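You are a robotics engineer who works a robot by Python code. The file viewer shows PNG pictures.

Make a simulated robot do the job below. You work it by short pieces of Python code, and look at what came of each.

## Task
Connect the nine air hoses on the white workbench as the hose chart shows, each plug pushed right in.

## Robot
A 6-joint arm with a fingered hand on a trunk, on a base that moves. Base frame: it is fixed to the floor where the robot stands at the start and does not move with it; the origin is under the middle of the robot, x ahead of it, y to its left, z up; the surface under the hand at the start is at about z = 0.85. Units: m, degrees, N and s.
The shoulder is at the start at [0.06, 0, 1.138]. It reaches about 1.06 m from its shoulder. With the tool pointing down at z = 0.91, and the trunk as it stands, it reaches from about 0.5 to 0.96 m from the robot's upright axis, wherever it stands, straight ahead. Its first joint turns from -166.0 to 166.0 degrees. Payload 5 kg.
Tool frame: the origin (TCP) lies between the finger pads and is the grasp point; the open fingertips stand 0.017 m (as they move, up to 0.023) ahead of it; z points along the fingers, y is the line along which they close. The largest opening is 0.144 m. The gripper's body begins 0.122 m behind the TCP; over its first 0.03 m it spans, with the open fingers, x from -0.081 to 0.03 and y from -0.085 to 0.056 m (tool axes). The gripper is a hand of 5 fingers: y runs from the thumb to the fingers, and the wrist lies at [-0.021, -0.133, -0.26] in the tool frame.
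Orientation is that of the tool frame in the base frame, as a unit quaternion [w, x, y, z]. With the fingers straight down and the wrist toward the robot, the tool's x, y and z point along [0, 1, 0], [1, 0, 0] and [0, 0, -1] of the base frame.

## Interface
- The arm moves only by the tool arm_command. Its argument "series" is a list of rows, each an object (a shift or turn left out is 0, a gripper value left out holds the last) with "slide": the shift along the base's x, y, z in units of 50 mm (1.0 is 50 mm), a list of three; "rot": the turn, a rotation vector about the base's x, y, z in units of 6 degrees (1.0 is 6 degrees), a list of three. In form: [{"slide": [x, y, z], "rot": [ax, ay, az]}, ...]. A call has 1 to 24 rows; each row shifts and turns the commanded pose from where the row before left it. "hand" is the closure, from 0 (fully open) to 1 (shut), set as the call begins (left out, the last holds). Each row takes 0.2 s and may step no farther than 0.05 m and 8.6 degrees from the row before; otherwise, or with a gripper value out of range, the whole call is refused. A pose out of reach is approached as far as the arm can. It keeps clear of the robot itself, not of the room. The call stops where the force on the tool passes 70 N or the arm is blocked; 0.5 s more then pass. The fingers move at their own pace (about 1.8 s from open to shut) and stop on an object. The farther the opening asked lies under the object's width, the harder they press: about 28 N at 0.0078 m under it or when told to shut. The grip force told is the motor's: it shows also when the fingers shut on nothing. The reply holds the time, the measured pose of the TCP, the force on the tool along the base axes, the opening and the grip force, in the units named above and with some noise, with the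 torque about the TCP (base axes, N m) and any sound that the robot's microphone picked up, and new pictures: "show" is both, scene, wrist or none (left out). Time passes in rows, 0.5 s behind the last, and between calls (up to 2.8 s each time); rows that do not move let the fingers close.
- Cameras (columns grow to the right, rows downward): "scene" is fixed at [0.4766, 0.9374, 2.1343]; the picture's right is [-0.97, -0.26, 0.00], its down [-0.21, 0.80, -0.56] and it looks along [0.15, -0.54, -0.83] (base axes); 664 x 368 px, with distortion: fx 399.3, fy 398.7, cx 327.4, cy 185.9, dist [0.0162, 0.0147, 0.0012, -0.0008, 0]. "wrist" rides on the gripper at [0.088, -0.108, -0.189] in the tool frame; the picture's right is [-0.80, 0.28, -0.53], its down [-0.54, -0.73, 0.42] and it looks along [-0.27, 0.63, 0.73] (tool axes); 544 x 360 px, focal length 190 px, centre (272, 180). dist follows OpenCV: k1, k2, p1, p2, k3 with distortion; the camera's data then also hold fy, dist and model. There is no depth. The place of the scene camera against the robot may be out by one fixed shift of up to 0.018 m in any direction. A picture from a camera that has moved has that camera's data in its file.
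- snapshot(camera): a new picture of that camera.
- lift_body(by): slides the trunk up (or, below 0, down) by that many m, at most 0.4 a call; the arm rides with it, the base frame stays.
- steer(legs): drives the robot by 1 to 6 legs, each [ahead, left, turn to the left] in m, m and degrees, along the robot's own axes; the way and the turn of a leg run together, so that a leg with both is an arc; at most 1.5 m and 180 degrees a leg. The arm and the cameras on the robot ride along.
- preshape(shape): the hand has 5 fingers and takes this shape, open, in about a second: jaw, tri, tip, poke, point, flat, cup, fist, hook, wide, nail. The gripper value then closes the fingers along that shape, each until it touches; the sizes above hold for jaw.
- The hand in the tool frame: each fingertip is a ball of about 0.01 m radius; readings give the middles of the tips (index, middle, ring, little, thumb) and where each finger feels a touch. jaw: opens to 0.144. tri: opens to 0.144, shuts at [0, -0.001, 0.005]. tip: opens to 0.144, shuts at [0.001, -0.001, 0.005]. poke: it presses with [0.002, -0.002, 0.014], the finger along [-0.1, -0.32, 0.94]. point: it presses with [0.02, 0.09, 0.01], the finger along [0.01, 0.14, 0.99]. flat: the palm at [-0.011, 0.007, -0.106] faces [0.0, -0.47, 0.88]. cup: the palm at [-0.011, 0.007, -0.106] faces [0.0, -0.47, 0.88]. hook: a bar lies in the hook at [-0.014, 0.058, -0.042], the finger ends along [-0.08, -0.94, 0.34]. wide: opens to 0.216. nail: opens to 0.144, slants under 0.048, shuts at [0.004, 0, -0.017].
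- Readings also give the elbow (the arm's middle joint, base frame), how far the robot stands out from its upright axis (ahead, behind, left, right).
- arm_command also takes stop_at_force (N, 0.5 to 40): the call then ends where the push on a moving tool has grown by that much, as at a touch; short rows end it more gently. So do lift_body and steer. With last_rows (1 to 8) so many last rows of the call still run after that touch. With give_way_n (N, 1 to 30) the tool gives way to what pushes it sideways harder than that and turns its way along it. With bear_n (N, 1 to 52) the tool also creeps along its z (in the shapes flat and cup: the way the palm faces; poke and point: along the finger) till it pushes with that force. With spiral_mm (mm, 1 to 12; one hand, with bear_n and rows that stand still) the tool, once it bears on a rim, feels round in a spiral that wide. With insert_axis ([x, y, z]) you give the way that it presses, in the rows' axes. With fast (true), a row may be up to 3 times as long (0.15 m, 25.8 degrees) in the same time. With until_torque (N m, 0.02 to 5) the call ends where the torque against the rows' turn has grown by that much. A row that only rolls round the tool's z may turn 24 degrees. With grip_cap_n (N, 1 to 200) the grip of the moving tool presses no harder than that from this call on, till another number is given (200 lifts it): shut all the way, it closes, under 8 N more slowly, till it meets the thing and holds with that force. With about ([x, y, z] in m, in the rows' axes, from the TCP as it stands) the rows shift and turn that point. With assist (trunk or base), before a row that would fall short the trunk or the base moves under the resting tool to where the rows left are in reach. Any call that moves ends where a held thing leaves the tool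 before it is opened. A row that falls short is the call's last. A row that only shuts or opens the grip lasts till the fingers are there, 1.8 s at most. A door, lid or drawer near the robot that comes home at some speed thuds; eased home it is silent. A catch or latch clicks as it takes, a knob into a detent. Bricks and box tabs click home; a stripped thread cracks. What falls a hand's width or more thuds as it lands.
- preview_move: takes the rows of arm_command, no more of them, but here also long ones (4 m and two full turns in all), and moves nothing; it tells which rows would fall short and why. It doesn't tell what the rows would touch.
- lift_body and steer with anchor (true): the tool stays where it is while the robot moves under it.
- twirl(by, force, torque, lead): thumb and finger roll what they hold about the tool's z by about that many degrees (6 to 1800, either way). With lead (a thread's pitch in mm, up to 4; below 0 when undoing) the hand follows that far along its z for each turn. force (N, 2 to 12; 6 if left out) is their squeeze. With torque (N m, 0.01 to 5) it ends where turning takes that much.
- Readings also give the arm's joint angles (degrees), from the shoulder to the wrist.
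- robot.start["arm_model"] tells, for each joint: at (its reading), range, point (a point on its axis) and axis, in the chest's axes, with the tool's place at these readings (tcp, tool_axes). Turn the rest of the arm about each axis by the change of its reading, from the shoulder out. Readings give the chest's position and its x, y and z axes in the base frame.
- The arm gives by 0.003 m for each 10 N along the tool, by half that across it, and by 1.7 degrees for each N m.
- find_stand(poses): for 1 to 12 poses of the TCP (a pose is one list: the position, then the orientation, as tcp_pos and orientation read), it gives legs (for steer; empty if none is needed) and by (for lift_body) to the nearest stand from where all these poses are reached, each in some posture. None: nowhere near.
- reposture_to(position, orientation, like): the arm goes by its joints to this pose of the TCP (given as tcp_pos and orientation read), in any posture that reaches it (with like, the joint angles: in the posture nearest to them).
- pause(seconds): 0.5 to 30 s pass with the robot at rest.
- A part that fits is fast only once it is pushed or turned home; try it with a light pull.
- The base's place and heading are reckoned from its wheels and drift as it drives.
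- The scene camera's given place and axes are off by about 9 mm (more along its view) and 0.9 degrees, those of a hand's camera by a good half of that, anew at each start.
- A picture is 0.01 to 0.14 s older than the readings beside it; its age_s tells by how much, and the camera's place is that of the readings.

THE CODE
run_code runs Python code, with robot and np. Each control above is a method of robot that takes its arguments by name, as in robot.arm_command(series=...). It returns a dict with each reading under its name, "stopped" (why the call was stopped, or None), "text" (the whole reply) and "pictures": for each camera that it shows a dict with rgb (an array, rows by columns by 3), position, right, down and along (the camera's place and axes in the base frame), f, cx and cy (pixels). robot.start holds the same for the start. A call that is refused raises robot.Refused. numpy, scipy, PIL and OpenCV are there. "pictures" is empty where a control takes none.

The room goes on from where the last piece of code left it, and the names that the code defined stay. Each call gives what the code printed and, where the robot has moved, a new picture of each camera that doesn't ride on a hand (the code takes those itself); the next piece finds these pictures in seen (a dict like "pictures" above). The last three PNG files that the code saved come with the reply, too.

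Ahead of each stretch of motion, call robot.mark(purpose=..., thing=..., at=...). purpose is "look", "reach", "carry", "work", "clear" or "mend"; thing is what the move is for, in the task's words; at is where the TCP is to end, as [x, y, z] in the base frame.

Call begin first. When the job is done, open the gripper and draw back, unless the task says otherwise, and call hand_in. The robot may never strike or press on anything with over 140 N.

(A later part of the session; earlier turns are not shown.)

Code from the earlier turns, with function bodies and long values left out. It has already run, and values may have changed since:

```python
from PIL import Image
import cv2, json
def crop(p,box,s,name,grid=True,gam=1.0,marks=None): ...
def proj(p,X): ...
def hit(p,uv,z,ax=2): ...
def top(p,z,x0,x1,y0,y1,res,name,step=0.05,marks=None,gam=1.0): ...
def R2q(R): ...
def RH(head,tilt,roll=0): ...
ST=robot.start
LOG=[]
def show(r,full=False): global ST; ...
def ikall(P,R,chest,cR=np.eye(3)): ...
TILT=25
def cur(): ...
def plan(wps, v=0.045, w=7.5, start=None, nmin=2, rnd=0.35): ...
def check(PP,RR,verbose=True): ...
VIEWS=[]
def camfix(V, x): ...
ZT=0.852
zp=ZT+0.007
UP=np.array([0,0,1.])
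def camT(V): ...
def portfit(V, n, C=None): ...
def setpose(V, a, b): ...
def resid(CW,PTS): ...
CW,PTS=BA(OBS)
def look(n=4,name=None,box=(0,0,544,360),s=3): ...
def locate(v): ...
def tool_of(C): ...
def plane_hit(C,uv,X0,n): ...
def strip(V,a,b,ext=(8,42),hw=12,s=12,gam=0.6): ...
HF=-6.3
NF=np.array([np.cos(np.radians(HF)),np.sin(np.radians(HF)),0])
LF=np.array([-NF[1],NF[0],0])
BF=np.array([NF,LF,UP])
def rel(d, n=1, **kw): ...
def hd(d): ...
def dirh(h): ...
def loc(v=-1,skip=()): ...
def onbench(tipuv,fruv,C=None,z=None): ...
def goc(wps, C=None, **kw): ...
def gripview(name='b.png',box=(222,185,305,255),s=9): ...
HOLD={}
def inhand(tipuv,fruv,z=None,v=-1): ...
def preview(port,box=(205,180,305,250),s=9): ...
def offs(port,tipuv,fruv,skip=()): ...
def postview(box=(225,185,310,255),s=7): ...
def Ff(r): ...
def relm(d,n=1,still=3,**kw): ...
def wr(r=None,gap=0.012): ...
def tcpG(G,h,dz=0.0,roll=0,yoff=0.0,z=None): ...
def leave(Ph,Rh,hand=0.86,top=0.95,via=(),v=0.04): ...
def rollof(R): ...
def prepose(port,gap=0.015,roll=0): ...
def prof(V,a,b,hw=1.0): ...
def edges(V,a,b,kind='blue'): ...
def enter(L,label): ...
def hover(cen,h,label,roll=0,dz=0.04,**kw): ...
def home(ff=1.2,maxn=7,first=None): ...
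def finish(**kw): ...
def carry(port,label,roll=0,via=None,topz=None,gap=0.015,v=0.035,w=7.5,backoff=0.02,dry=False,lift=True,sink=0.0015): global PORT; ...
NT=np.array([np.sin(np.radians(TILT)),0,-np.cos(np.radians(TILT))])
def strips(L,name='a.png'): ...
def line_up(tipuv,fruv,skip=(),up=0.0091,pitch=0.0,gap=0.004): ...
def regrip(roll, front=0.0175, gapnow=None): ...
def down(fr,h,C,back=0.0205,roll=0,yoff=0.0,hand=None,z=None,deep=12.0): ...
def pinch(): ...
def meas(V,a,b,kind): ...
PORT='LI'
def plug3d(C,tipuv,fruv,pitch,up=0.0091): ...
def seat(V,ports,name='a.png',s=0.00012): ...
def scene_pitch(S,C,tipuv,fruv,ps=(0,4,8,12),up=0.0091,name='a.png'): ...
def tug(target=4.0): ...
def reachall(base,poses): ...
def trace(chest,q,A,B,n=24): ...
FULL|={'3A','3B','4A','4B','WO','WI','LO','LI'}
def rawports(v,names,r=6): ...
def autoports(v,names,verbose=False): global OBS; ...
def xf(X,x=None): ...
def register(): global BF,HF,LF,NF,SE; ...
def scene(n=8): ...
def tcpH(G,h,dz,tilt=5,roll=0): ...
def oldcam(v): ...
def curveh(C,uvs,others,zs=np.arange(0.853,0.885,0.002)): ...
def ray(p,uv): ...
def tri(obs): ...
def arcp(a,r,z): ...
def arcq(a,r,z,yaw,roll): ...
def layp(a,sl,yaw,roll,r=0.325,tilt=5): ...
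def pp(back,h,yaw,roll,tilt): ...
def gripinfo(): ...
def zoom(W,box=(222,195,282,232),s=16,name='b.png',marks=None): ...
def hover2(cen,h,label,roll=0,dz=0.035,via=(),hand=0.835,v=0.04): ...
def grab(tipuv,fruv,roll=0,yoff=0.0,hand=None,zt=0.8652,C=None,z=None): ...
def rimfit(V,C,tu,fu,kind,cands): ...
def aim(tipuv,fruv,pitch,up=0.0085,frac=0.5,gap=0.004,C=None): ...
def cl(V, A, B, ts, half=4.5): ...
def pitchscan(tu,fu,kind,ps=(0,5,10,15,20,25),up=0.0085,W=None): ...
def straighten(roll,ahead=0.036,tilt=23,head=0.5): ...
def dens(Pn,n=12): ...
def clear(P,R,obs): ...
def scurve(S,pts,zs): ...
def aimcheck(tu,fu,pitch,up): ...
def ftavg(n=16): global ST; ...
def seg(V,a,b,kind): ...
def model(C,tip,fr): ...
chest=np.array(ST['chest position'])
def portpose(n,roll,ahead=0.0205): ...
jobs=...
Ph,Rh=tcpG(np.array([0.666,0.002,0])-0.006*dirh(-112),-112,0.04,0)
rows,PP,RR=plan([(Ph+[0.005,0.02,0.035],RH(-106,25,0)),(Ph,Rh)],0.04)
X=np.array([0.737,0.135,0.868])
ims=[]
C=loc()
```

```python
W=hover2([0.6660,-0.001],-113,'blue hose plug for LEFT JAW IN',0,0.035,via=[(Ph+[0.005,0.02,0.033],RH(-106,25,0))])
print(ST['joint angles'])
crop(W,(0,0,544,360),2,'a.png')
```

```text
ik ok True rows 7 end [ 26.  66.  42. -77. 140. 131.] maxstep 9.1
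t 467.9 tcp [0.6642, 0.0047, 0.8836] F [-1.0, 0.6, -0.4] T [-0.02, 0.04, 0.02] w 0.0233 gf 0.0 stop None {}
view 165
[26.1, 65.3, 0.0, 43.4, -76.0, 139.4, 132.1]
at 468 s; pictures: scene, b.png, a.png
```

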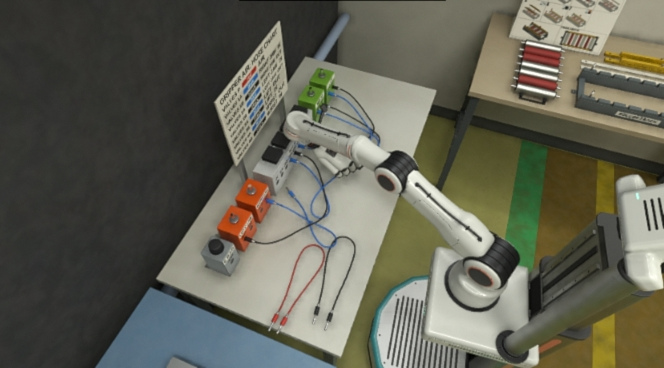

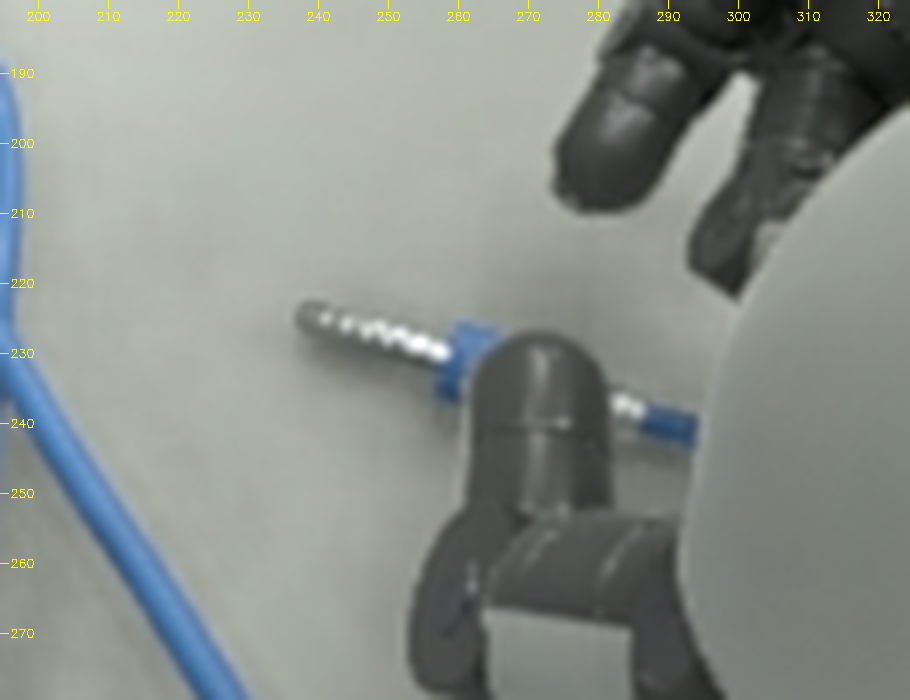

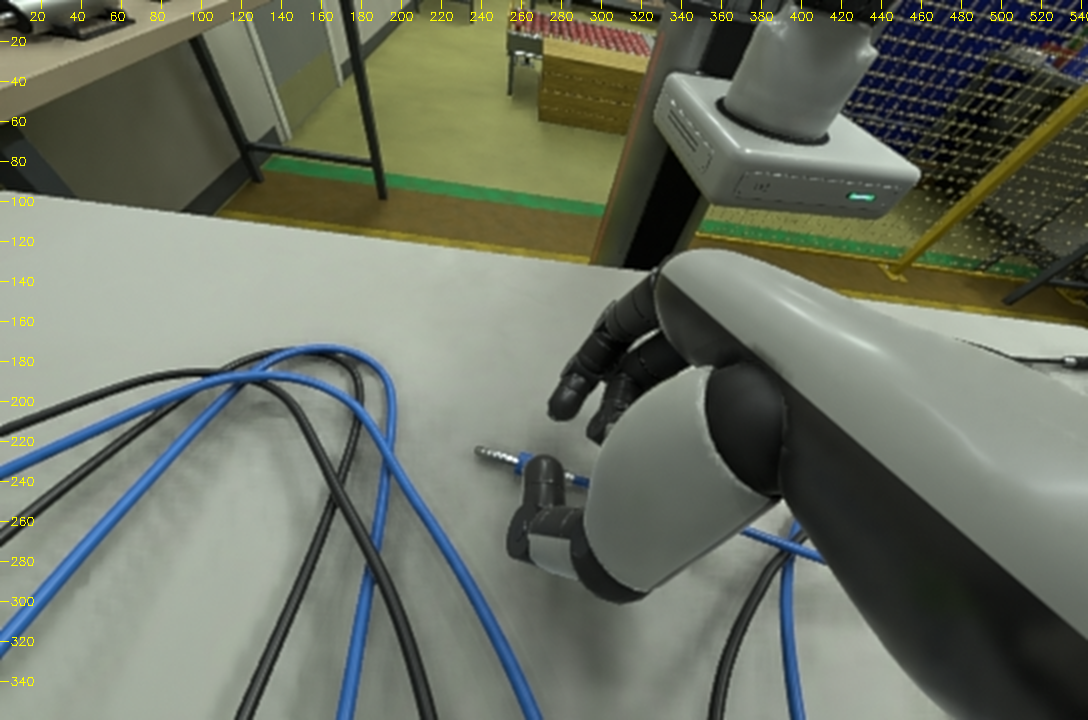

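```python
C1=camfix(VIEWS[164],CW);C=camfix(VIEWS[165],CW)
print(tri([(C1,(209.5,179.3)),(C,(237.5,224.7))]),tri([(C1,(222.6,202.6)),(C,(286.5,239))]))
fr,h=onbench((237,224.5),(258.3,231),C)
print(hit(C,(237,224.5),0.855),hit(C,(286.5,239),0.864),hit(C,(286.5,239),0.859))
zoom(VIEWS[165],box=(230,212,300,252),s=14)
```

```text
(array([ 0.6512, -0.0342,  0.854 ]), [array([ 0.1, -0.1]), array([-0. ,  0.2])]) (array([0.6766, 0.0253, 0.8635]), [array([ 0.2, -0.2]), array([0. , 0.4])])
tip [ 0.6529 -0.0348  0.859 ] front [ 0.6626 -0.0083  0.859 ] len 28.2 heading -110.0
[ 0.6511 -0.0348  0.855 ] [0.6763 0.0253 0.864 ] [0.6745 0.0266 0.859 ]
at 468 s; pictures: b.png
```

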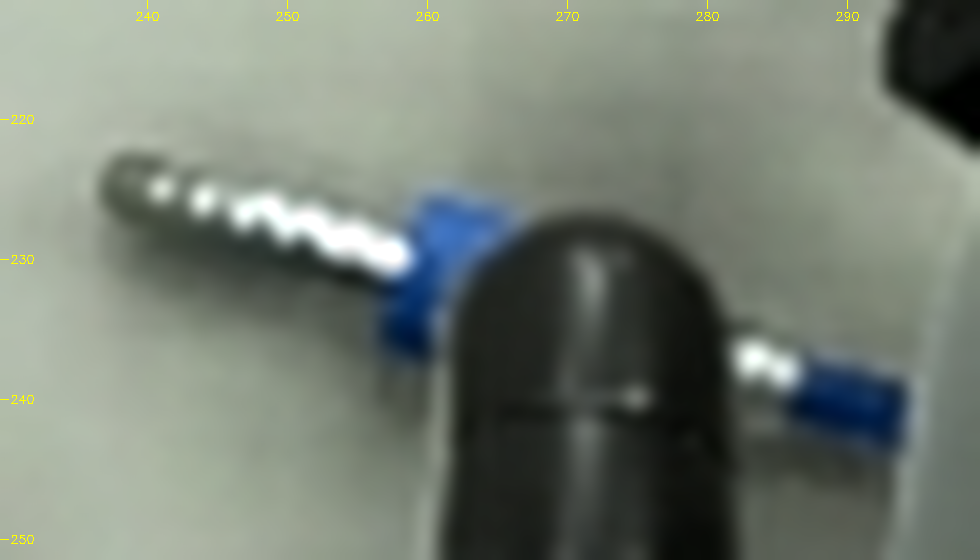

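```python
def grab2(fr,h,C,roll=0,yoff=0.0,hand=None,zt=0.864,z=None,back=0.0205,deep=12.8):
    r=down(np.array(fr),h,C,back=back,roll=roll,yoff=yoff,hand=hand,deep=deep,z=z)
    P,R=cur();ft=np.array(ST['fingertips'])[[0,4]];zz=(P+ft@R.T)[:,2];print('tips z',zz)
    if zz.mean()>zt+0.0015:
        if r['stopped']: print('stopped high');return None
        rel([0,0,-(zz.mean()-zt)*800],1,stop_at_force=3)
    pinch();gripinfo();return gripview()
fr=hit(C,(258.3,231),0.8585)
W=grab2(fr,-113,C)
```

```text
ik ok True rows 2 end [ 26.  67.  43. -74. 136. 135.] maxstep 1.9
t 468.7 tcp [0.6687, 0.0057, 0.8617] F [-0.9, -0.7, 0.2] T [0.03, 0.04, 0.05] w 0.0233 gf 0.1 stop None {}
err [-2.      1.5886 -0.956 ]
t 469.7 tcp [0.6669, 0.0068, 0.8466] F [0.2, -0.2, 0.1] T [0.0, 0.02, -0.02] w 0.0233 gf 0.0 stop None {}
tips z [0.8609 0.863 ]
t 471.6 tcp [0.6671, 0.0069, 0.8467] F [0.3, 0.6, -0.7] T [0.01, -0.03, 0.0] w 0.007 gf 27.6 stop None {'mean force': [-0.09, -0.14, -0.13], 'touch': [[0.0045, 0.0053, -0.012], None, None, None, [0.0031, -0.0098, -0.0119]]}
[0.0056, 0.012, -0.0161] [0.0028, -0.0161, -0.0167]
grip: d 28.2 tipz [0.8636 0.8631] gf 27.6
view 166
at 472 s; pictures: scene, b.png
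```

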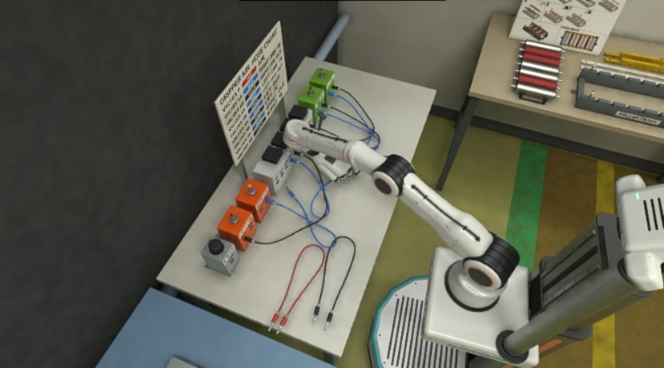

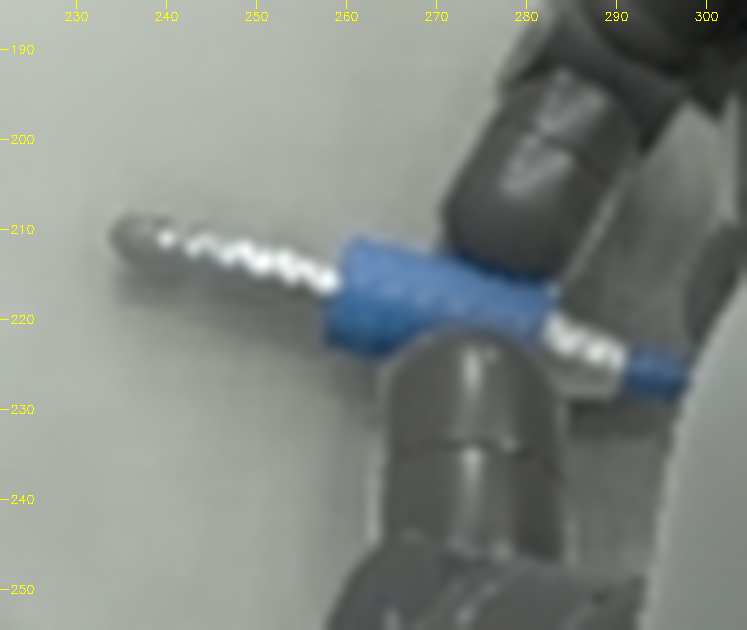

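```python
def sethold(tu,fu,pitch=0.0,up=0.0105,v=-1):
    # expected place of the plug in the hand
    C=loc(v);P,R=tool_of(C);tip,fr=plug3d(C,tu,fu,pitch,up);tip=fr+0.03*(tip-fr)/np.linalg.norm(tip-fr)
    HOLD.update(tip=R.T@(tip-P),fr=R.T@(fr-P),n=R.T@UP,uv=np.array([tu,fu]),R=R,h=hd(tip-fr),C=C);print(HOLD['tip'],HOLD['fr'],HOLD['h'])
sethold((234.0,208.3),(258.9,216.6))
Pg,Rg=prepose('LJI',-0.03,11)
ob=[(np.array([PTS['LJO'],PTS['LJO']-0.026*NF]),0.007),(np.array([PTS['LJO']-0.026*NF,PTS['LJO']-0.05*NF-0.003*LF,PTS['LJO']-0.09*NF-0.022*LF-[0,0,0.005],PTS['LJO']-0.13*NF-0.06*LF-[0,0,0.015]]),0.004),(np.array([PTS['RJI'],PTS['RJI']-0.06*NF]),0.007)]
print(clear(Pg,Rg,ob))
via=[([0.73,0.05,0.935],RH(-94,25,0)),([0.785,0.17,0.965],RH(-58,25,3)),([0.815,0.30,0.96],RH(-26,25,7))]
if carry('LJI','blue hose plug to LEFT JAW IN',11,via=via,v=0.035,w=6.5,sink=0,dry=True):
    W=carry('LJI','blue hose plug to LEFT JAW IN',11,via=via,v=0.035,w=6.5,sink=0,gap=0.017)
```

```text
[ 0.0459 -0.0034  0.0098] [ 0.0187 -0.0028 -0.0029] -112.12985845381154
{'index': [51, 54, 44], 'mid': [56, 48, 49], 'ring': [67, 39, 55], 'little': [79, 32, 71], 'thumb': [8, 11, 120]}
ik ok True rows 20 end [-10.  33.  95. -60.  57. 132.] maxstep 6.7
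ik ok True rows 20 end [-10.  33.  96. -60.  57. 132.] maxstep 6.7
t 476.7 tcp [0.8501, 0.3931, 0.9003] F [-0.1, -0.9, -1.1] T [0.0, 0.06, 0.02] w 0.0061 gf 12.5 stop None {'touch': [[0.0013, 0.0049, -0.0086], None, None, None, [0.0024, -0.0094, -0.0098]]}
[0.0056, 0.012, -0.0161] [0.005, -0.0166, -0.0178]
view 167
at 477 s; pictures: scene, b.png
```

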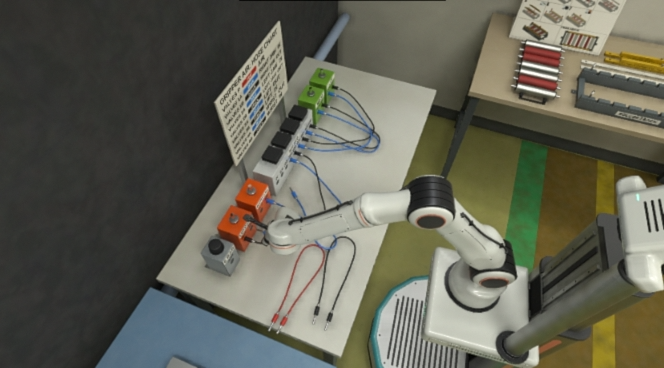

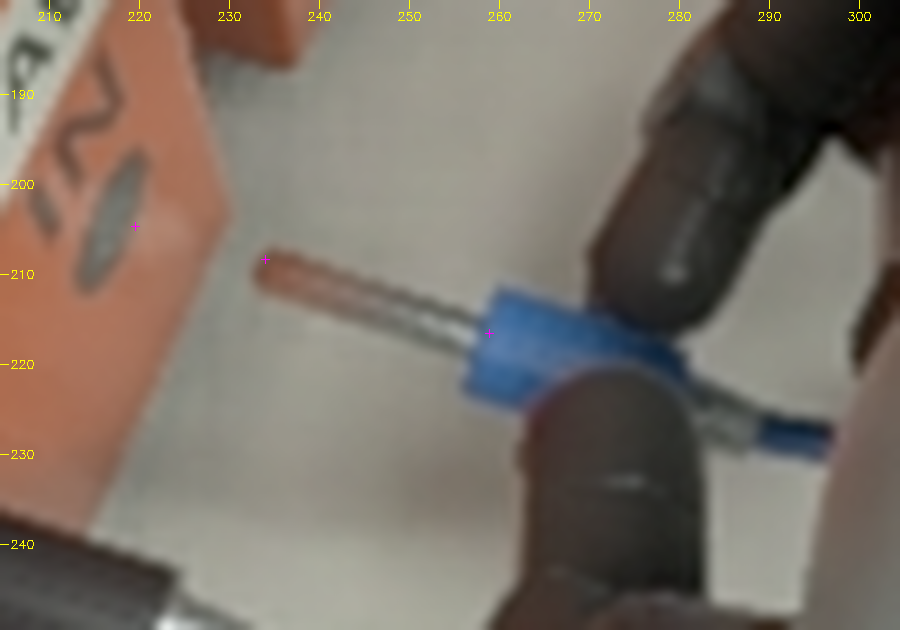

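```python
def est(tu,fu,kind,C,W,ps=(-4,0,3,6,10)):
    tc=np.array([t for t in ST['touch'] if t]).mean(0);up=tc@NT;s_=np.array(seg(W,tu,fu,kind));print('up %.4f'%up,'seg',np.round(s_,1),np.round(meas(W,tu,fu,kind),1))
    P,R=tool_of(C)
    for p in ps:
        tip,fr=plug3d(C,tu,fu,p,up);u=(tip-fr)/np.linalg.norm(tip-fr);m=np.array(model(C,tip,fr))
        print(p,'ratio',np.round(s_/m,3),'yaw %.1f'%np.degrees(np.arcsin((R.T@u)[1])),'tip-port',np.round(BF@(fr+0.03*u-PTS[PORT])*1000,1),'dir',np.round(BF@u,3),'grip y %.4f'%(R.T@(fr-0.0205*u-P))[1])
    return up
tu,fu=(232.8,209.0),(257.6,217.3)
C=loc();up=est(tu,fu,'blue',C,W)
zoom(W,box=(208,192,300,238),s=11,name='b.png',marks=np.r_[proj(C,PTS[PORT]),[tu,fu]])
crop(W,(0,0,544,360),2,'a.png',gam=0.8)
```

```text
loc [ 1.96  0.37  0.33  0.02 -0.15  0.01] n 2 rms 1.28
up 0.0091 seg [26.2 32.6] [ 0.1 26.3 59.  28.9]
-4 ratio [1.024 1.019] yaw 1.0 tip-port [-18.3  -1.8  -4.2] dir [ 0.997 -0.023 -0.074] grip y -0.0032
0 ratio [0.998 1.016] yaw -1.1 tip-port [-18.4  -0.7  -0.5] dir [ 1.    -0.001  0.001] grip y -0.0031
3 ratio [0.983 1.018] yaw -2.6 tip-port [-18.5   0.1   2.3] dir [0.998 0.016 0.057] grip y -0.0031
6 ratio [0.971 1.024] yaw -4.1 tip-port [-18.7   0.9   5. ] dir [0.993 0.032 0.113] grip y -0.0030
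10 ratio [0.96  1.037] yaw -6.1 tip-port [-19.2   2.    8.6] dir [0.981 0.054 0.187] grip y -0.0030
at 477 s; pictures: b.png, a.png
```

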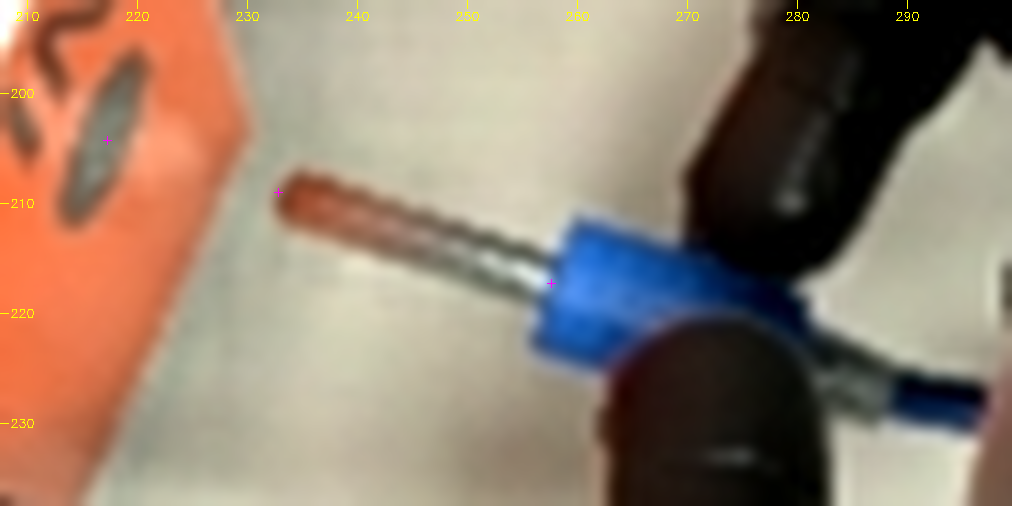

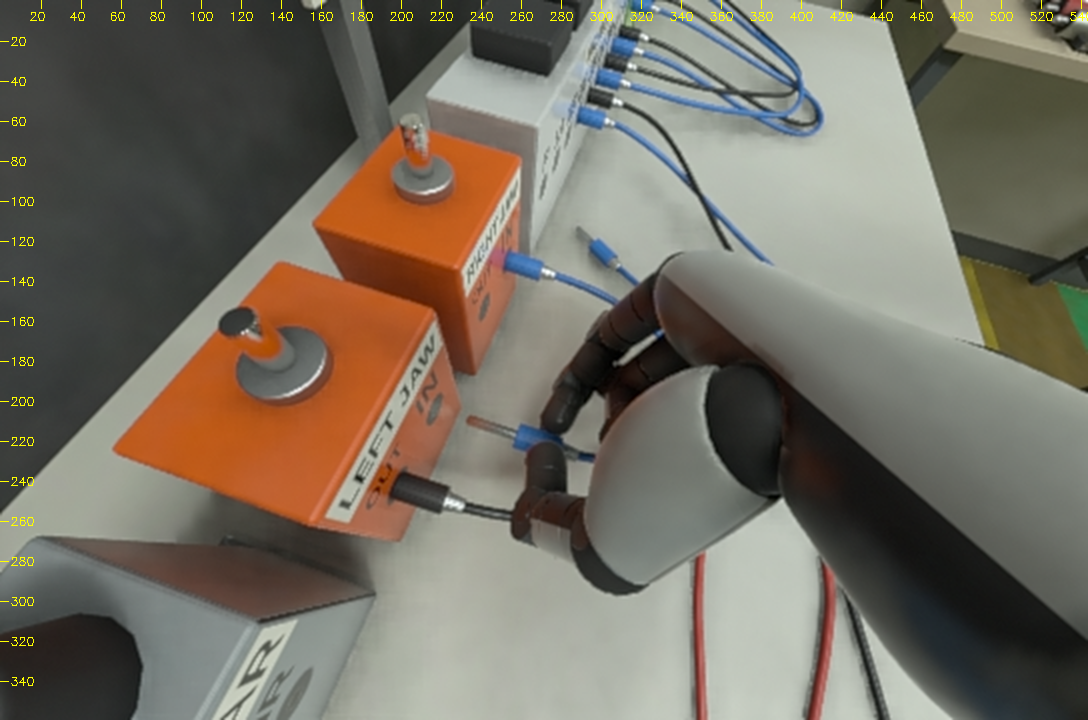

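```python
robot.mark(purpose='work',thing='blue hose plug into LEFT JAW IN',at=[float(x) for x in cur()[0]+0.048*NF])
r=rel([27,0.3,-0.2],7,stop_at_force=3);F,M=wr()
if not r['stopped']:
    ok=finish();print(ok)
else:
    W=look(6);zoom(W,box=(215,190,295,235),s=13,marks=[tu,fu])
```

```text
t 479.0 tcp [0.876, 0.3913, 0.8996] F [-0.4, -0.8, 0.2] T [0.01, -0.01, 0.0] w 0.0061 gf 12.5 stop None {'touch': [[0.0024, 0.005, -0.009], None, None, None, [0.0019, -0.0089, -0.0091]]}
F [-0.3 -0.8  0.2] M at hole [0.   0.   0.04] r [44.8  0.4 10.8]
F [-0.3 -0.8  0.2] M at hole [0.   0.   0.04] r [44.8  0.4 10.8]
t 480.1 tcp [0.8812, 0.39, 0.9009] F [-4.4, -2.4, -1.1] T [-0.03, -0.18, -0.06] w 0.0062 gf 24.0 stop None {'touch': [[0.0038, 0.0047, -0.0085], None, None, None, [0.0011, -0.0079, -0.0087]]}
   step 5.0 -0.5 0.0 adv 5.3
F [-4.1 -2.9 -1.1] M at hole [-0.04 -0.19  0.05] r [39.5  1.1  9.5]
t 481.6 tcp [0.8869, 0.3896, 0.8987] F [-11.7, -0.3, 2.0] T [0.03, -0.11, -0.03] w 0.0068 gf 28.0 stop None {'touch': [[0.0017, 0.006, -0.0096], None, None, None, [0.0, -0.0079, -0.0114]]}
   step 9.0 0.6 -2.0 adv 5.7
F [-11.6  -1.5   2. ] M at hole [0.02 0.1  0.01] r [33.7  0.9 11.7]
t 482.3 tcp [0.8894, 0.3893, 0.8992] F [-13.5, 1.8, 1.1] T [-0.01, -0.07, -0.08] w 0.0061 gf 27.8 stop None {'touch': [[0.0028, 0.0061, -0.0083], None, None, None, [0.0004, -0.0081, -0.0114]]}
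   step 5.8 -0.2 1.3 adv 2.5
F [-13.6   0.4   1.1] M at hole [ 0.    0.12 -0.1 ] r [31.2  0.9 11.2]
t 483.3 tcp [0.8973, 0.3889, 0.9003] F [-8.9, 0.6, -0.7] T [0.0, -0.14, 0.02] w 0.0054 gf 27.5 stop None {'touch': [[0.0015, 0.0048, -0.009], None, None, None, [-0.0007, -0.0071, -0.0112]]}
   step 4.7 1.4 1.6 adv 7.9
F [-8.9 -0.4 -0.7] M at hole [ 0.01 -0.07  0.02] r [23.3  0.5 10.1]
t 484.2 tcp [0.9026, 0.3874, 0.8993] F [-11.6, 0.9, 0.8] T [-0.01, -0.11, -0.02] w 0.0053 gf 27.9 stop None {'touch': [[0.0018, 0.0044, -0.0103], None, None, None, [0.0, -0.0078, -0.0119]], 'heard': 'snap'}
   step 7.3 -0.3 -0.9 adv 5.4
F [-11.6  -0.3   0.8] M at hole [-0.    0.03 -0.03] r [17.9  1.4 11.1]
t 484.8 tcp [0.9027, 0.3874, 0.899] F [2.4, 0.6, 1.0] T [0.0, 0.06, 0.04] w 0.0054 gf 27.3 stop None {'touch': [[0.0023, 0.0046, -0.009], None, None, None, [0.0011, -0.0074, -0.0107]]}
pull [2.3 0.9 1. ]
view 168
True
at 485 s; pictures: scene, b.png
```

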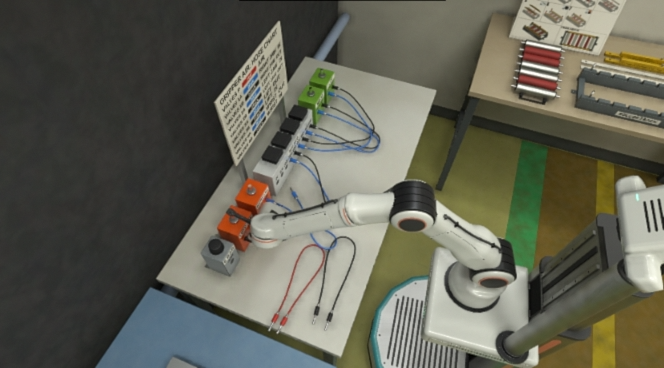

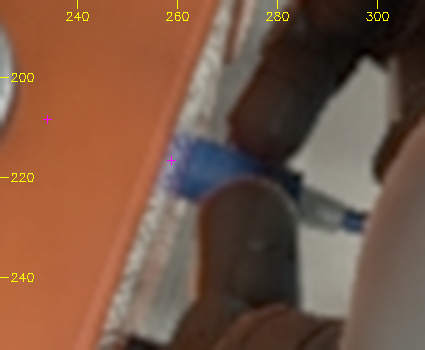

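```python
r=rel([-1.6,0,0],1);F=Ff(r);print(F)
if F[0]>3: FULL.add('LJI')
S=scene(12);top(S,0.858,0.45,0.95,-0.1,0.70,0.0007,'c.png',gam=0.8)
crop(S,(240,140,380,340),5,'b.png',gam=0.8)
```

```text
t 485.5 tcp [0.9016, 0.3874, 0.8995] F [3.9, -0.3, 0.2] T [-0.01, 0.07, 0.05] w 0.005 gf 27.8 stop None {'touch': [[0.0023, 0.0063, -0.01], None, None, None, [0.0015, -0.0087, -0.0112]]}
[3.9098 0.1171 0.2   ]
at 485 s; pictures: scene, c.png, b.png
```

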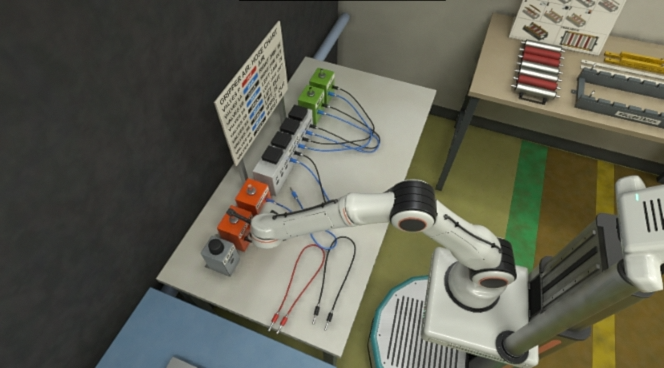

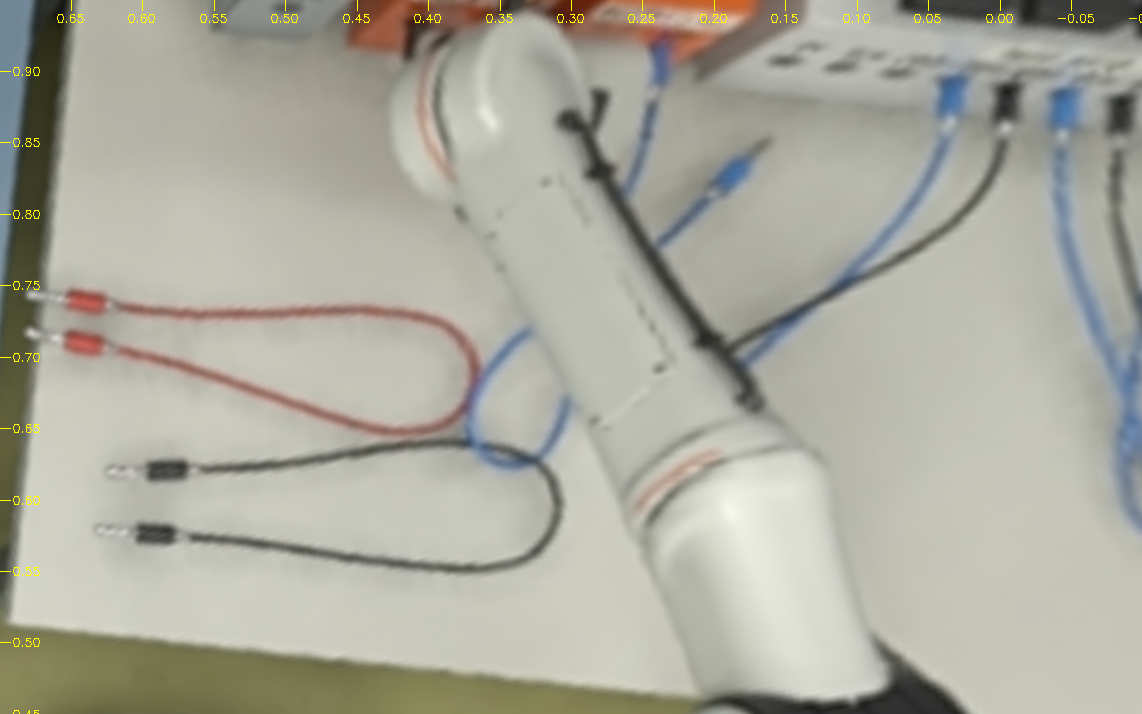

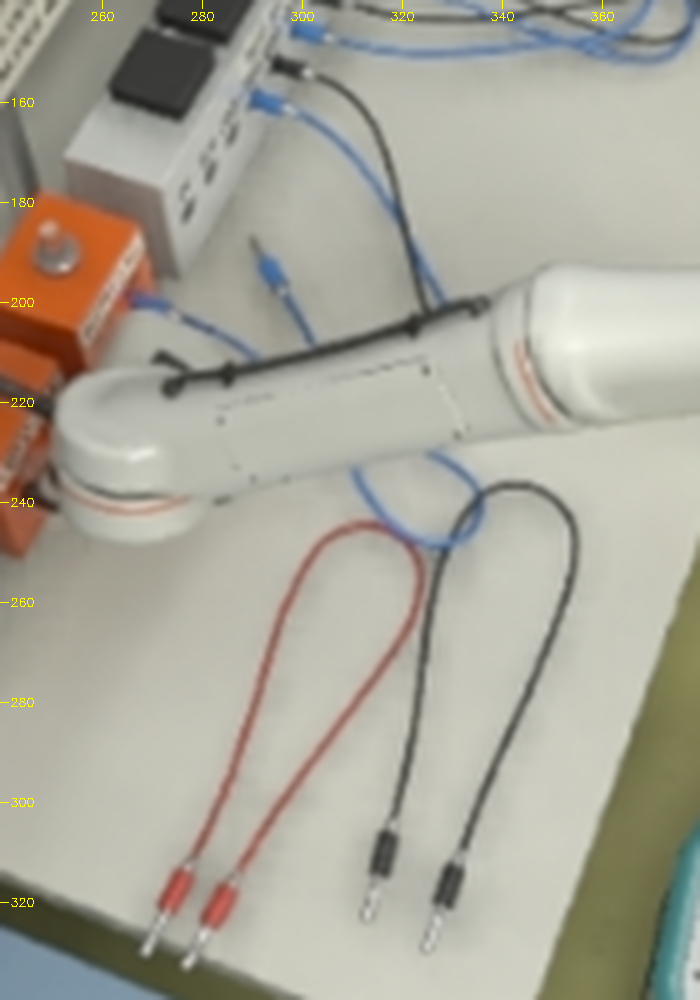

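```python
Ph,Rh=tcpG(np.array([0.577,0.590,0])-0.006*dirh(87),87,0.035,0)
robot.mark(purpose='reach',thing='black hose plug for 1B',at=[float(x) for x in Ph-[0,0,0.035]])
r=leave(np.array([0.78,0.44,0.96]),RH(16,25,3),hand=0.85,via=[(np.array([0.85,0.40,0.955]),RH(-2,25,9))])
r=show(robot.lift_body(by=-0.2,anchor=True));print(ST['chest position'],ST['joint angles'])
W=look(8,'a.png',s=2)
via=[(np.array([0.66,0.53,0.945]),RH(55,25,0)),(Ph+[0.008,-0.008,0.02],RH(82,25,0))]
rows,PP,RR=plan(via+[(Ph,Rh)],0.04);check(PP,RR)
print(robot.preview_move(series=rows+[{'slide':[0,0,-0.7]}])['text'])
```

```text
ik ok True rows 6 end [-16.  15. 115. -70.  49. 128.] maxstep 8.0
t 488.6 tcp [0.7729, 0.4452, 0.9591] F [0.7, 0.1, 0.3] T [-0.03, -0.01, 0.0] w 0.0218 gf 0.1 stop None {}
t 492.1 tcp [0.7734, 0.445, 0.9596] F [0.0, -0.5, -0.1] T [-0.01, -0.02, -0.02] w 0.0218 gf 0.1 stop None {}
[0.1118, 0.3961, 0.8952] [-16.2, 2.5, 0.0, 100.3, -60.0, 71.2, 95.0]
view 169
ik ok True rows 11 end [-14. -26. 138.  12.  30.   4.] maxstep 16.2
every row is in reach
fingertips at the last pose, as now bent (base frame): [[0.601, 0.582, 0.863], [0.572, 0.548, 0.904], [0.566, 0.523, 0.904], [0.563, 0.505, 0.906], [0.557, 0.584, 0.865]]
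at 492 s; pictures: scene, a.png
```

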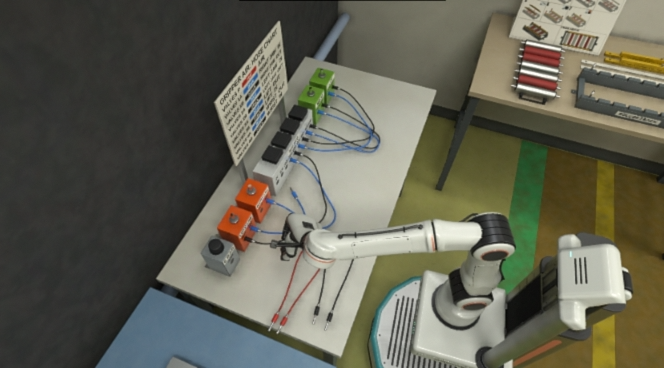

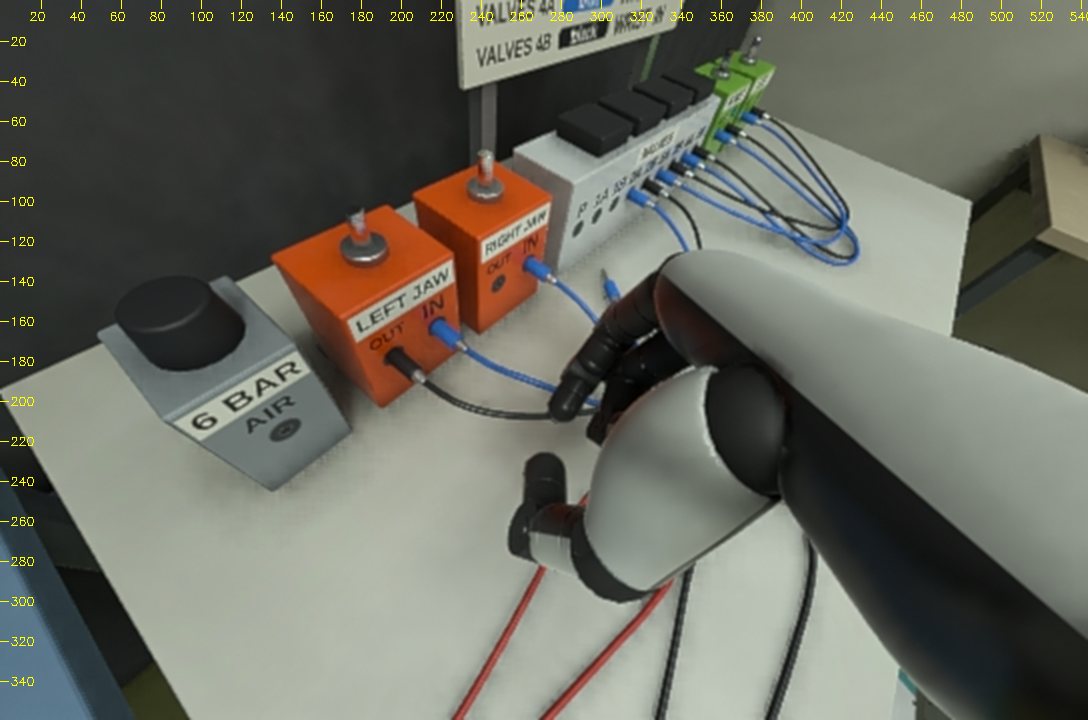

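```python
seat(W,['LJO','LJI','RJI','2A'],'a.png')
W=hover2([0.577,0.590],87,'black hose plug for 1B',0,0.035,via=via,hand=0.85)
print(ST['joint angles'])
S=scene(16);top(S,0.858,0.45,0.95,-0.1,0.70,0.0007,'c.png',gam=0.8)
```

```text
ik ok True rows 11 end [-14. -26. 138.  12.  30.   4.] maxstep 16.2
t 494.7 tcp [0.5794, 0.5869, 0.8842] F [0.5, 0.1, 0.0] T [0.0, -0.01, -0.03] w 0.0218 gf 0.1 stop None {}
view 170
[-14.5, -25.5, 0.0, 137.9, 11.4, 30.1, 4.3]
at 495 s; pictures: scene, a.png, b.png, c.png
```

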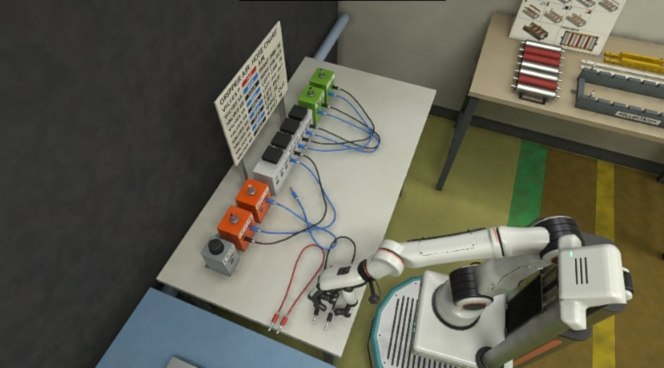

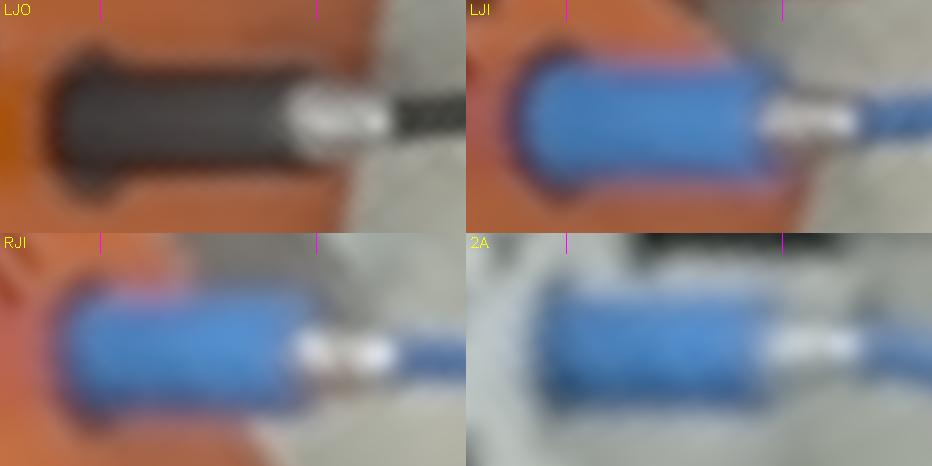

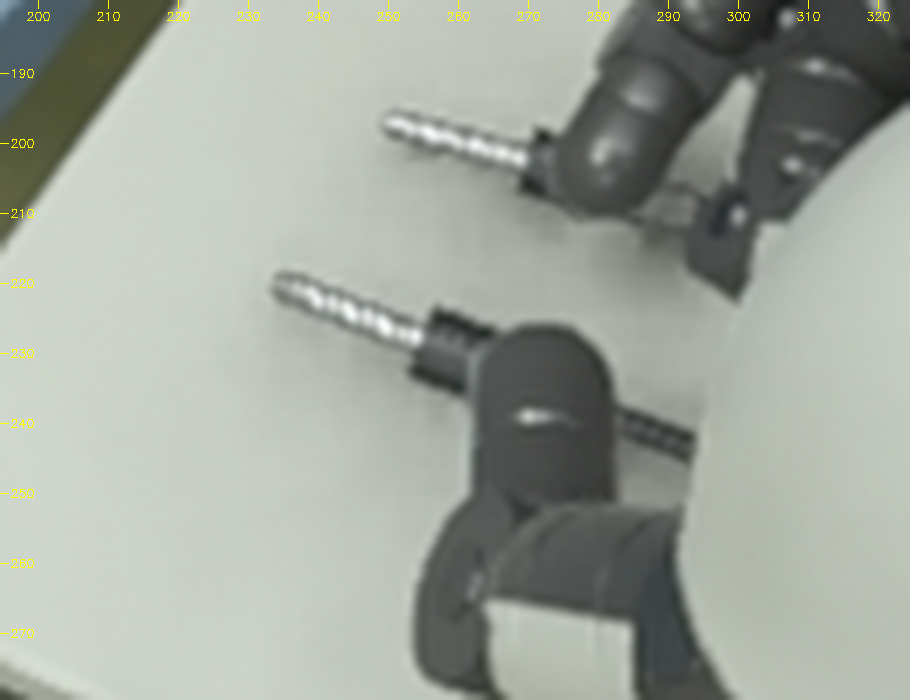

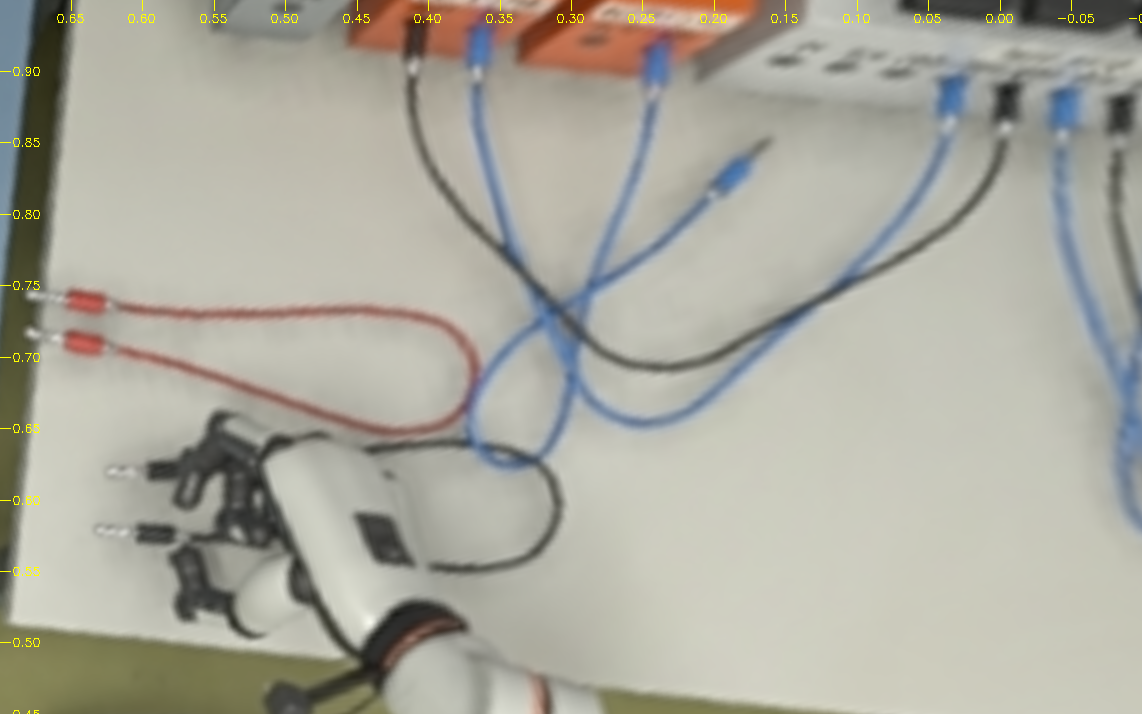

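```python
from scipy.interpolate import CubicSpline
from scipy.spatial import cKDTree
import time
def resamp(pts,ds=0.012):
    pts=np.array(pts,float);s=np.r_[0,np.cumsum(np.linalg.norm(np.diff(pts,axis=0),axis=1))]
    d=CubicSpline(s,pts)(np.linspace(0,s[-1],2000));s2=np.r_[0,np.cumsum(np.linalg.norm(np.diff(d,axis=0),axis=1))]
    n=int(round(s2[-1]/ds));u=np.linspace(0,s2[-1],n+1);return np.array([np.interp(u,s2,d[:,k]) for k in range(3)]).T,s2[-1]
class Sim:
    def __init__(s,H,EI=6e-5,rho=0.025,mu=0.5,mp=0.008):
        s.names=list(H);X=[];s.sl={};seg_=[];tri_=[];k=0;s.L={}
        for n,p in H.items():
            x,L=resamp(p);s.L[n]=L;m=len(x);X.append(x);s.sl[n]=slice(k,k+m);seg_+=list(range(k,k+m-1));tri_+=list(range(k+1,k+m-1));k+=m
        s.X=np.vstack(X);s.V=np.zeros_like(s.X);s.i=np.array(seg_);s.j=np.array(tri_);s.l0=np.linalg.norm(s.X[s.i+1]-s.X[s.i],axis=1)
        s.m=np.full(k,rho*0.012);s.r=np.full(k,0.0025);s.kb=np.full(k,EI/0.012**3);s.mu=mu
        for n in H:
            a,b=s.sl[n].start,s.sl[n].stop
            for idx in((a,a+1,a+2),(b-1,b-2,b-3)):
                s.m[list(idx)]=mp/3;s.r[list(idx)]=0.006;s.kb[idx[1]]*=6;s.kb[idx[2]]*=4
        s.fix={};s.t=0
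    def endidx(s,n,e):
        a,b=s.sl[n].start,s.sl[n].stop;return [a,a+1,a+2,a+3] if e==0 else [b-1,b-2,b-3,b-4]
    def clamp(s,n,e,f): s.fix[(n,e)]=f
    def run(s,T,dt=2.5e-4):
        X,V=s.X,s.V;N=len(X);i,j=s.i,s.j
        for st in range(int(T/dt)):
            if st%40==0:
                mid=(X[i]+X[i+1])/2;pr=cKDTree(mid).query_pairs(0.022,output_type='ndarray');pr=pr[np.abs(i[pr[:,0]]-i[pr[:,1]])>3];pa,pb=i[pr[:,0]],i[pr[:,1]]
                tg={k:(f(s.t),f(s.t+40*dt)) for k,f in s.fix.items()}
            F=np.zeros_like(X);F[:,2]-=9.81*s.m
            e=X[i+1]-X[i];l=np.sqrt((e*e).sum(1));f=(700*(l-s.l0)/l)[:,None]*e;F[i]+=f;F[i+1]-=f
            c=(X[j-1]-2*X[j]+X[j+1]+0.0004*(V[j-1]-2*V[j]+V[j+1]))*s.kb[j][:,None];F[j-1]-=c;F[j]+=2*c;F[j+1]-=c
            if len(pa):
                d1=X[pa+1]-X[pa];d2=X[pb+1]-X[pb];r=X[pa]-X[pb];a=(d1*d1).sum(1);ee=(d2*d2).sum(1);b=(d1*d2).sum(1);cc=(d1*r).sum(1);ff=(d2*r).sum(1)
                u=np.clip((b*ff-cc*ee)/(a*ee-b*b+1e-12),0,1);v=np.clip((b*u+ff)/ee,0,1);u=np.clip((b*v-cc)/a,0,1)
                d=r+u[:,None]*d1-v[:,None]*d2;dn=np.sqrt((d*d).sum(1))+1e-9;pen=np.minimum(s.r[pa],s.r[pa+1])+np.minimum(s.r[pb],s.r[pb+1])-dn;m=pen>0
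                if m.any():
                    A,B,u,v=pa[m],pb[m],u[m,None],v[m,None];n=d[m]/dn[m,None];fn=150*pen[m,None]
                    vr=(1-u)*V[A]+u*V[A+1]-(1-v)*V[B]-v*V[B+1];vn=(vr*n).sum(1,keepdims=True);vt=vr-vn*n
                    f=(fn-0.05*vn)*n-vt*np.minimum(0.3,s.mu*fn/(np.linalg.norm(vt,axis=1,keepdims=True)+1e-9))
                    np.add.at(F,A,(1-u)*f);np.add.at(F,A+1,u*f);np.add.at(F,B,-(1-v)*f);np.add.at(F,B+1,-v*f)
            V+=dt*(F/s.m[:,None]-6*V)
            g=(ZT+s.r-X[:,2])/dt;g=np.minimum(g,0.02);dv=np.maximum(g-V[:,2],0);V[:,2]+=dv;vt=np.hypot(V[:,0],V[:,1])+1e-12;V[:,:2]*=np.maximum(0,1-s.mu*dv/vt)[:,None]
            X+=dt*V;w=(st%40+1)/40
            for (n,e_),((p0,u0),(p1,u1)) in tg.items():
                idx=s.endidx(n,e_);X[idx]=(p0+(p1-p0)*w)-np.arange(4)[:,None]*0.012*(u0+(u1-u0)*w);V[idx]=0
            s.t+=dt
    def draw(s,res=0.0011):
        im=np.full((int(0.5/res),int(0.75/res),3),215,np.uint8);col={'H6':(60,120,220),'H7':(0,170,230),'H8':(70,70,70),'H9':(0,0,0),'R':(210,40,40)}
        L=[(s.X[a:a+2,2].mean(),n,a) for n in s.names for a in range(s.sl[n].start,s.sl[n].stop-1)]
        px=lambda p:(int((0.70-p[1])/res),int((0.95-p[0])/res))
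        for z,n,a in sorted(L):
            cv2.line(im,px(s.X[a]),px(s.X[a+1]),col[n],int(min(s.r[a],s.r[a+1])*2/res),cv2.LINE_AA)
            if z>0.885 and a%2: cv2.circle(im,px(s.X[a]),1,(255,255,0),-1)
        cv2.putText(im,'%.1f'%s.t,(5,20),0,0.6,(255,0,255),2);return im
def portend(n): return [PTS[n].tolist(),(PTS[n]-0.018*NF).tolist(),(PTS[n]-0.036*NF).tolist()]
z0=0.8546
H0={'H8':portend('LJO')+[(0.84,0.428,0.906),(0.79,0.395,0.897),(0.745,0.345,0.888),(0.71,0.30,0.882),(0.69,0.245,0.875),(0.70,0.19,0.872),(0.735,0.13,0.878),(0.775,0.07,0.893),(0.81,0.043,0.905)]+portend('2B')[::-1],
'H6':portend('LJI')+[(0.83,0.383,0.902),(0.77,0.352,0.882),(0.715,0.317,0.870),(0.675,0.292,0.863),(0.654,0.25,0.856),(0.675,0.195,0.856),(0.73,0.14,0.864),(0.79,0.093,0.890)]+portend('2A')[::-1],
'H7':portend('RJI')+[(0.81,0.279,0.890),(0.745,0.295,0.858),(0.68,0.30,z0),(0.635,0.315,z0),(0.624,0.34,0.857),(0.645,0.367,0.862),(0.69,0.36,0.857),(0.725,0.32,0.860),(0.752,0.283,0.869),(0.785,0.228,0.867),(0.812,0.203,0.863),(0.838,0.178,0.859)],
'H9':[(0.578,0.604,0.859),(0.575,0.568,0.859),(0.563,0.47,z0),(0.551,0.38,z0),(0.56,0.33,z0),(0.595,0.308,0.857),(0.63,0.322,0.863),(0.641,0.367,z0),(0.632,0.45,z0),(0.621,0.558,0.859),(0.621,0.594,0.859)],
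'R':[(0.741,0.652,0.859),(0.736,0.616,0.859),(0.729,0.55,z0),(0.734,0.45,z0),(0.725,0.39,z0),(0.69,0.372,z0),(0.657,0.39,z0),(0.65,0.43,z0),(0.675,0.52,z0),(0.705,0.616,0.859),(0.712,0.652,0.859)]}
def mk(**kw):
    sm=Sim(H0,**kw)
    for n,e,p in(('H8',0,'LJO'),('H8',1,'2B'),('H6',0,'LJI'),('H6',1,'2A'),('H7',0,'RJI')): sm.clamp(n,e,lambda t,p=p:(PTS[p],NF))
    return sm
sm=mk();print(sm.L);t0=time.time();sm.run(1.0);print(time.time()-t0)
Image.fromarray(sm.draw(0.0007)).save('a.png')
```

```text
{'H8': np.float64(0.6368618142609566), 'H6': np.float64(0.633783841104982), 'H7': np.float64(0.6335656803256089), 'H9': np.float64(0.636648331569162), 'R': np.float64(0.6175055054033057)}
5.1764280796051025
at 495 s; pictures: a.png
```

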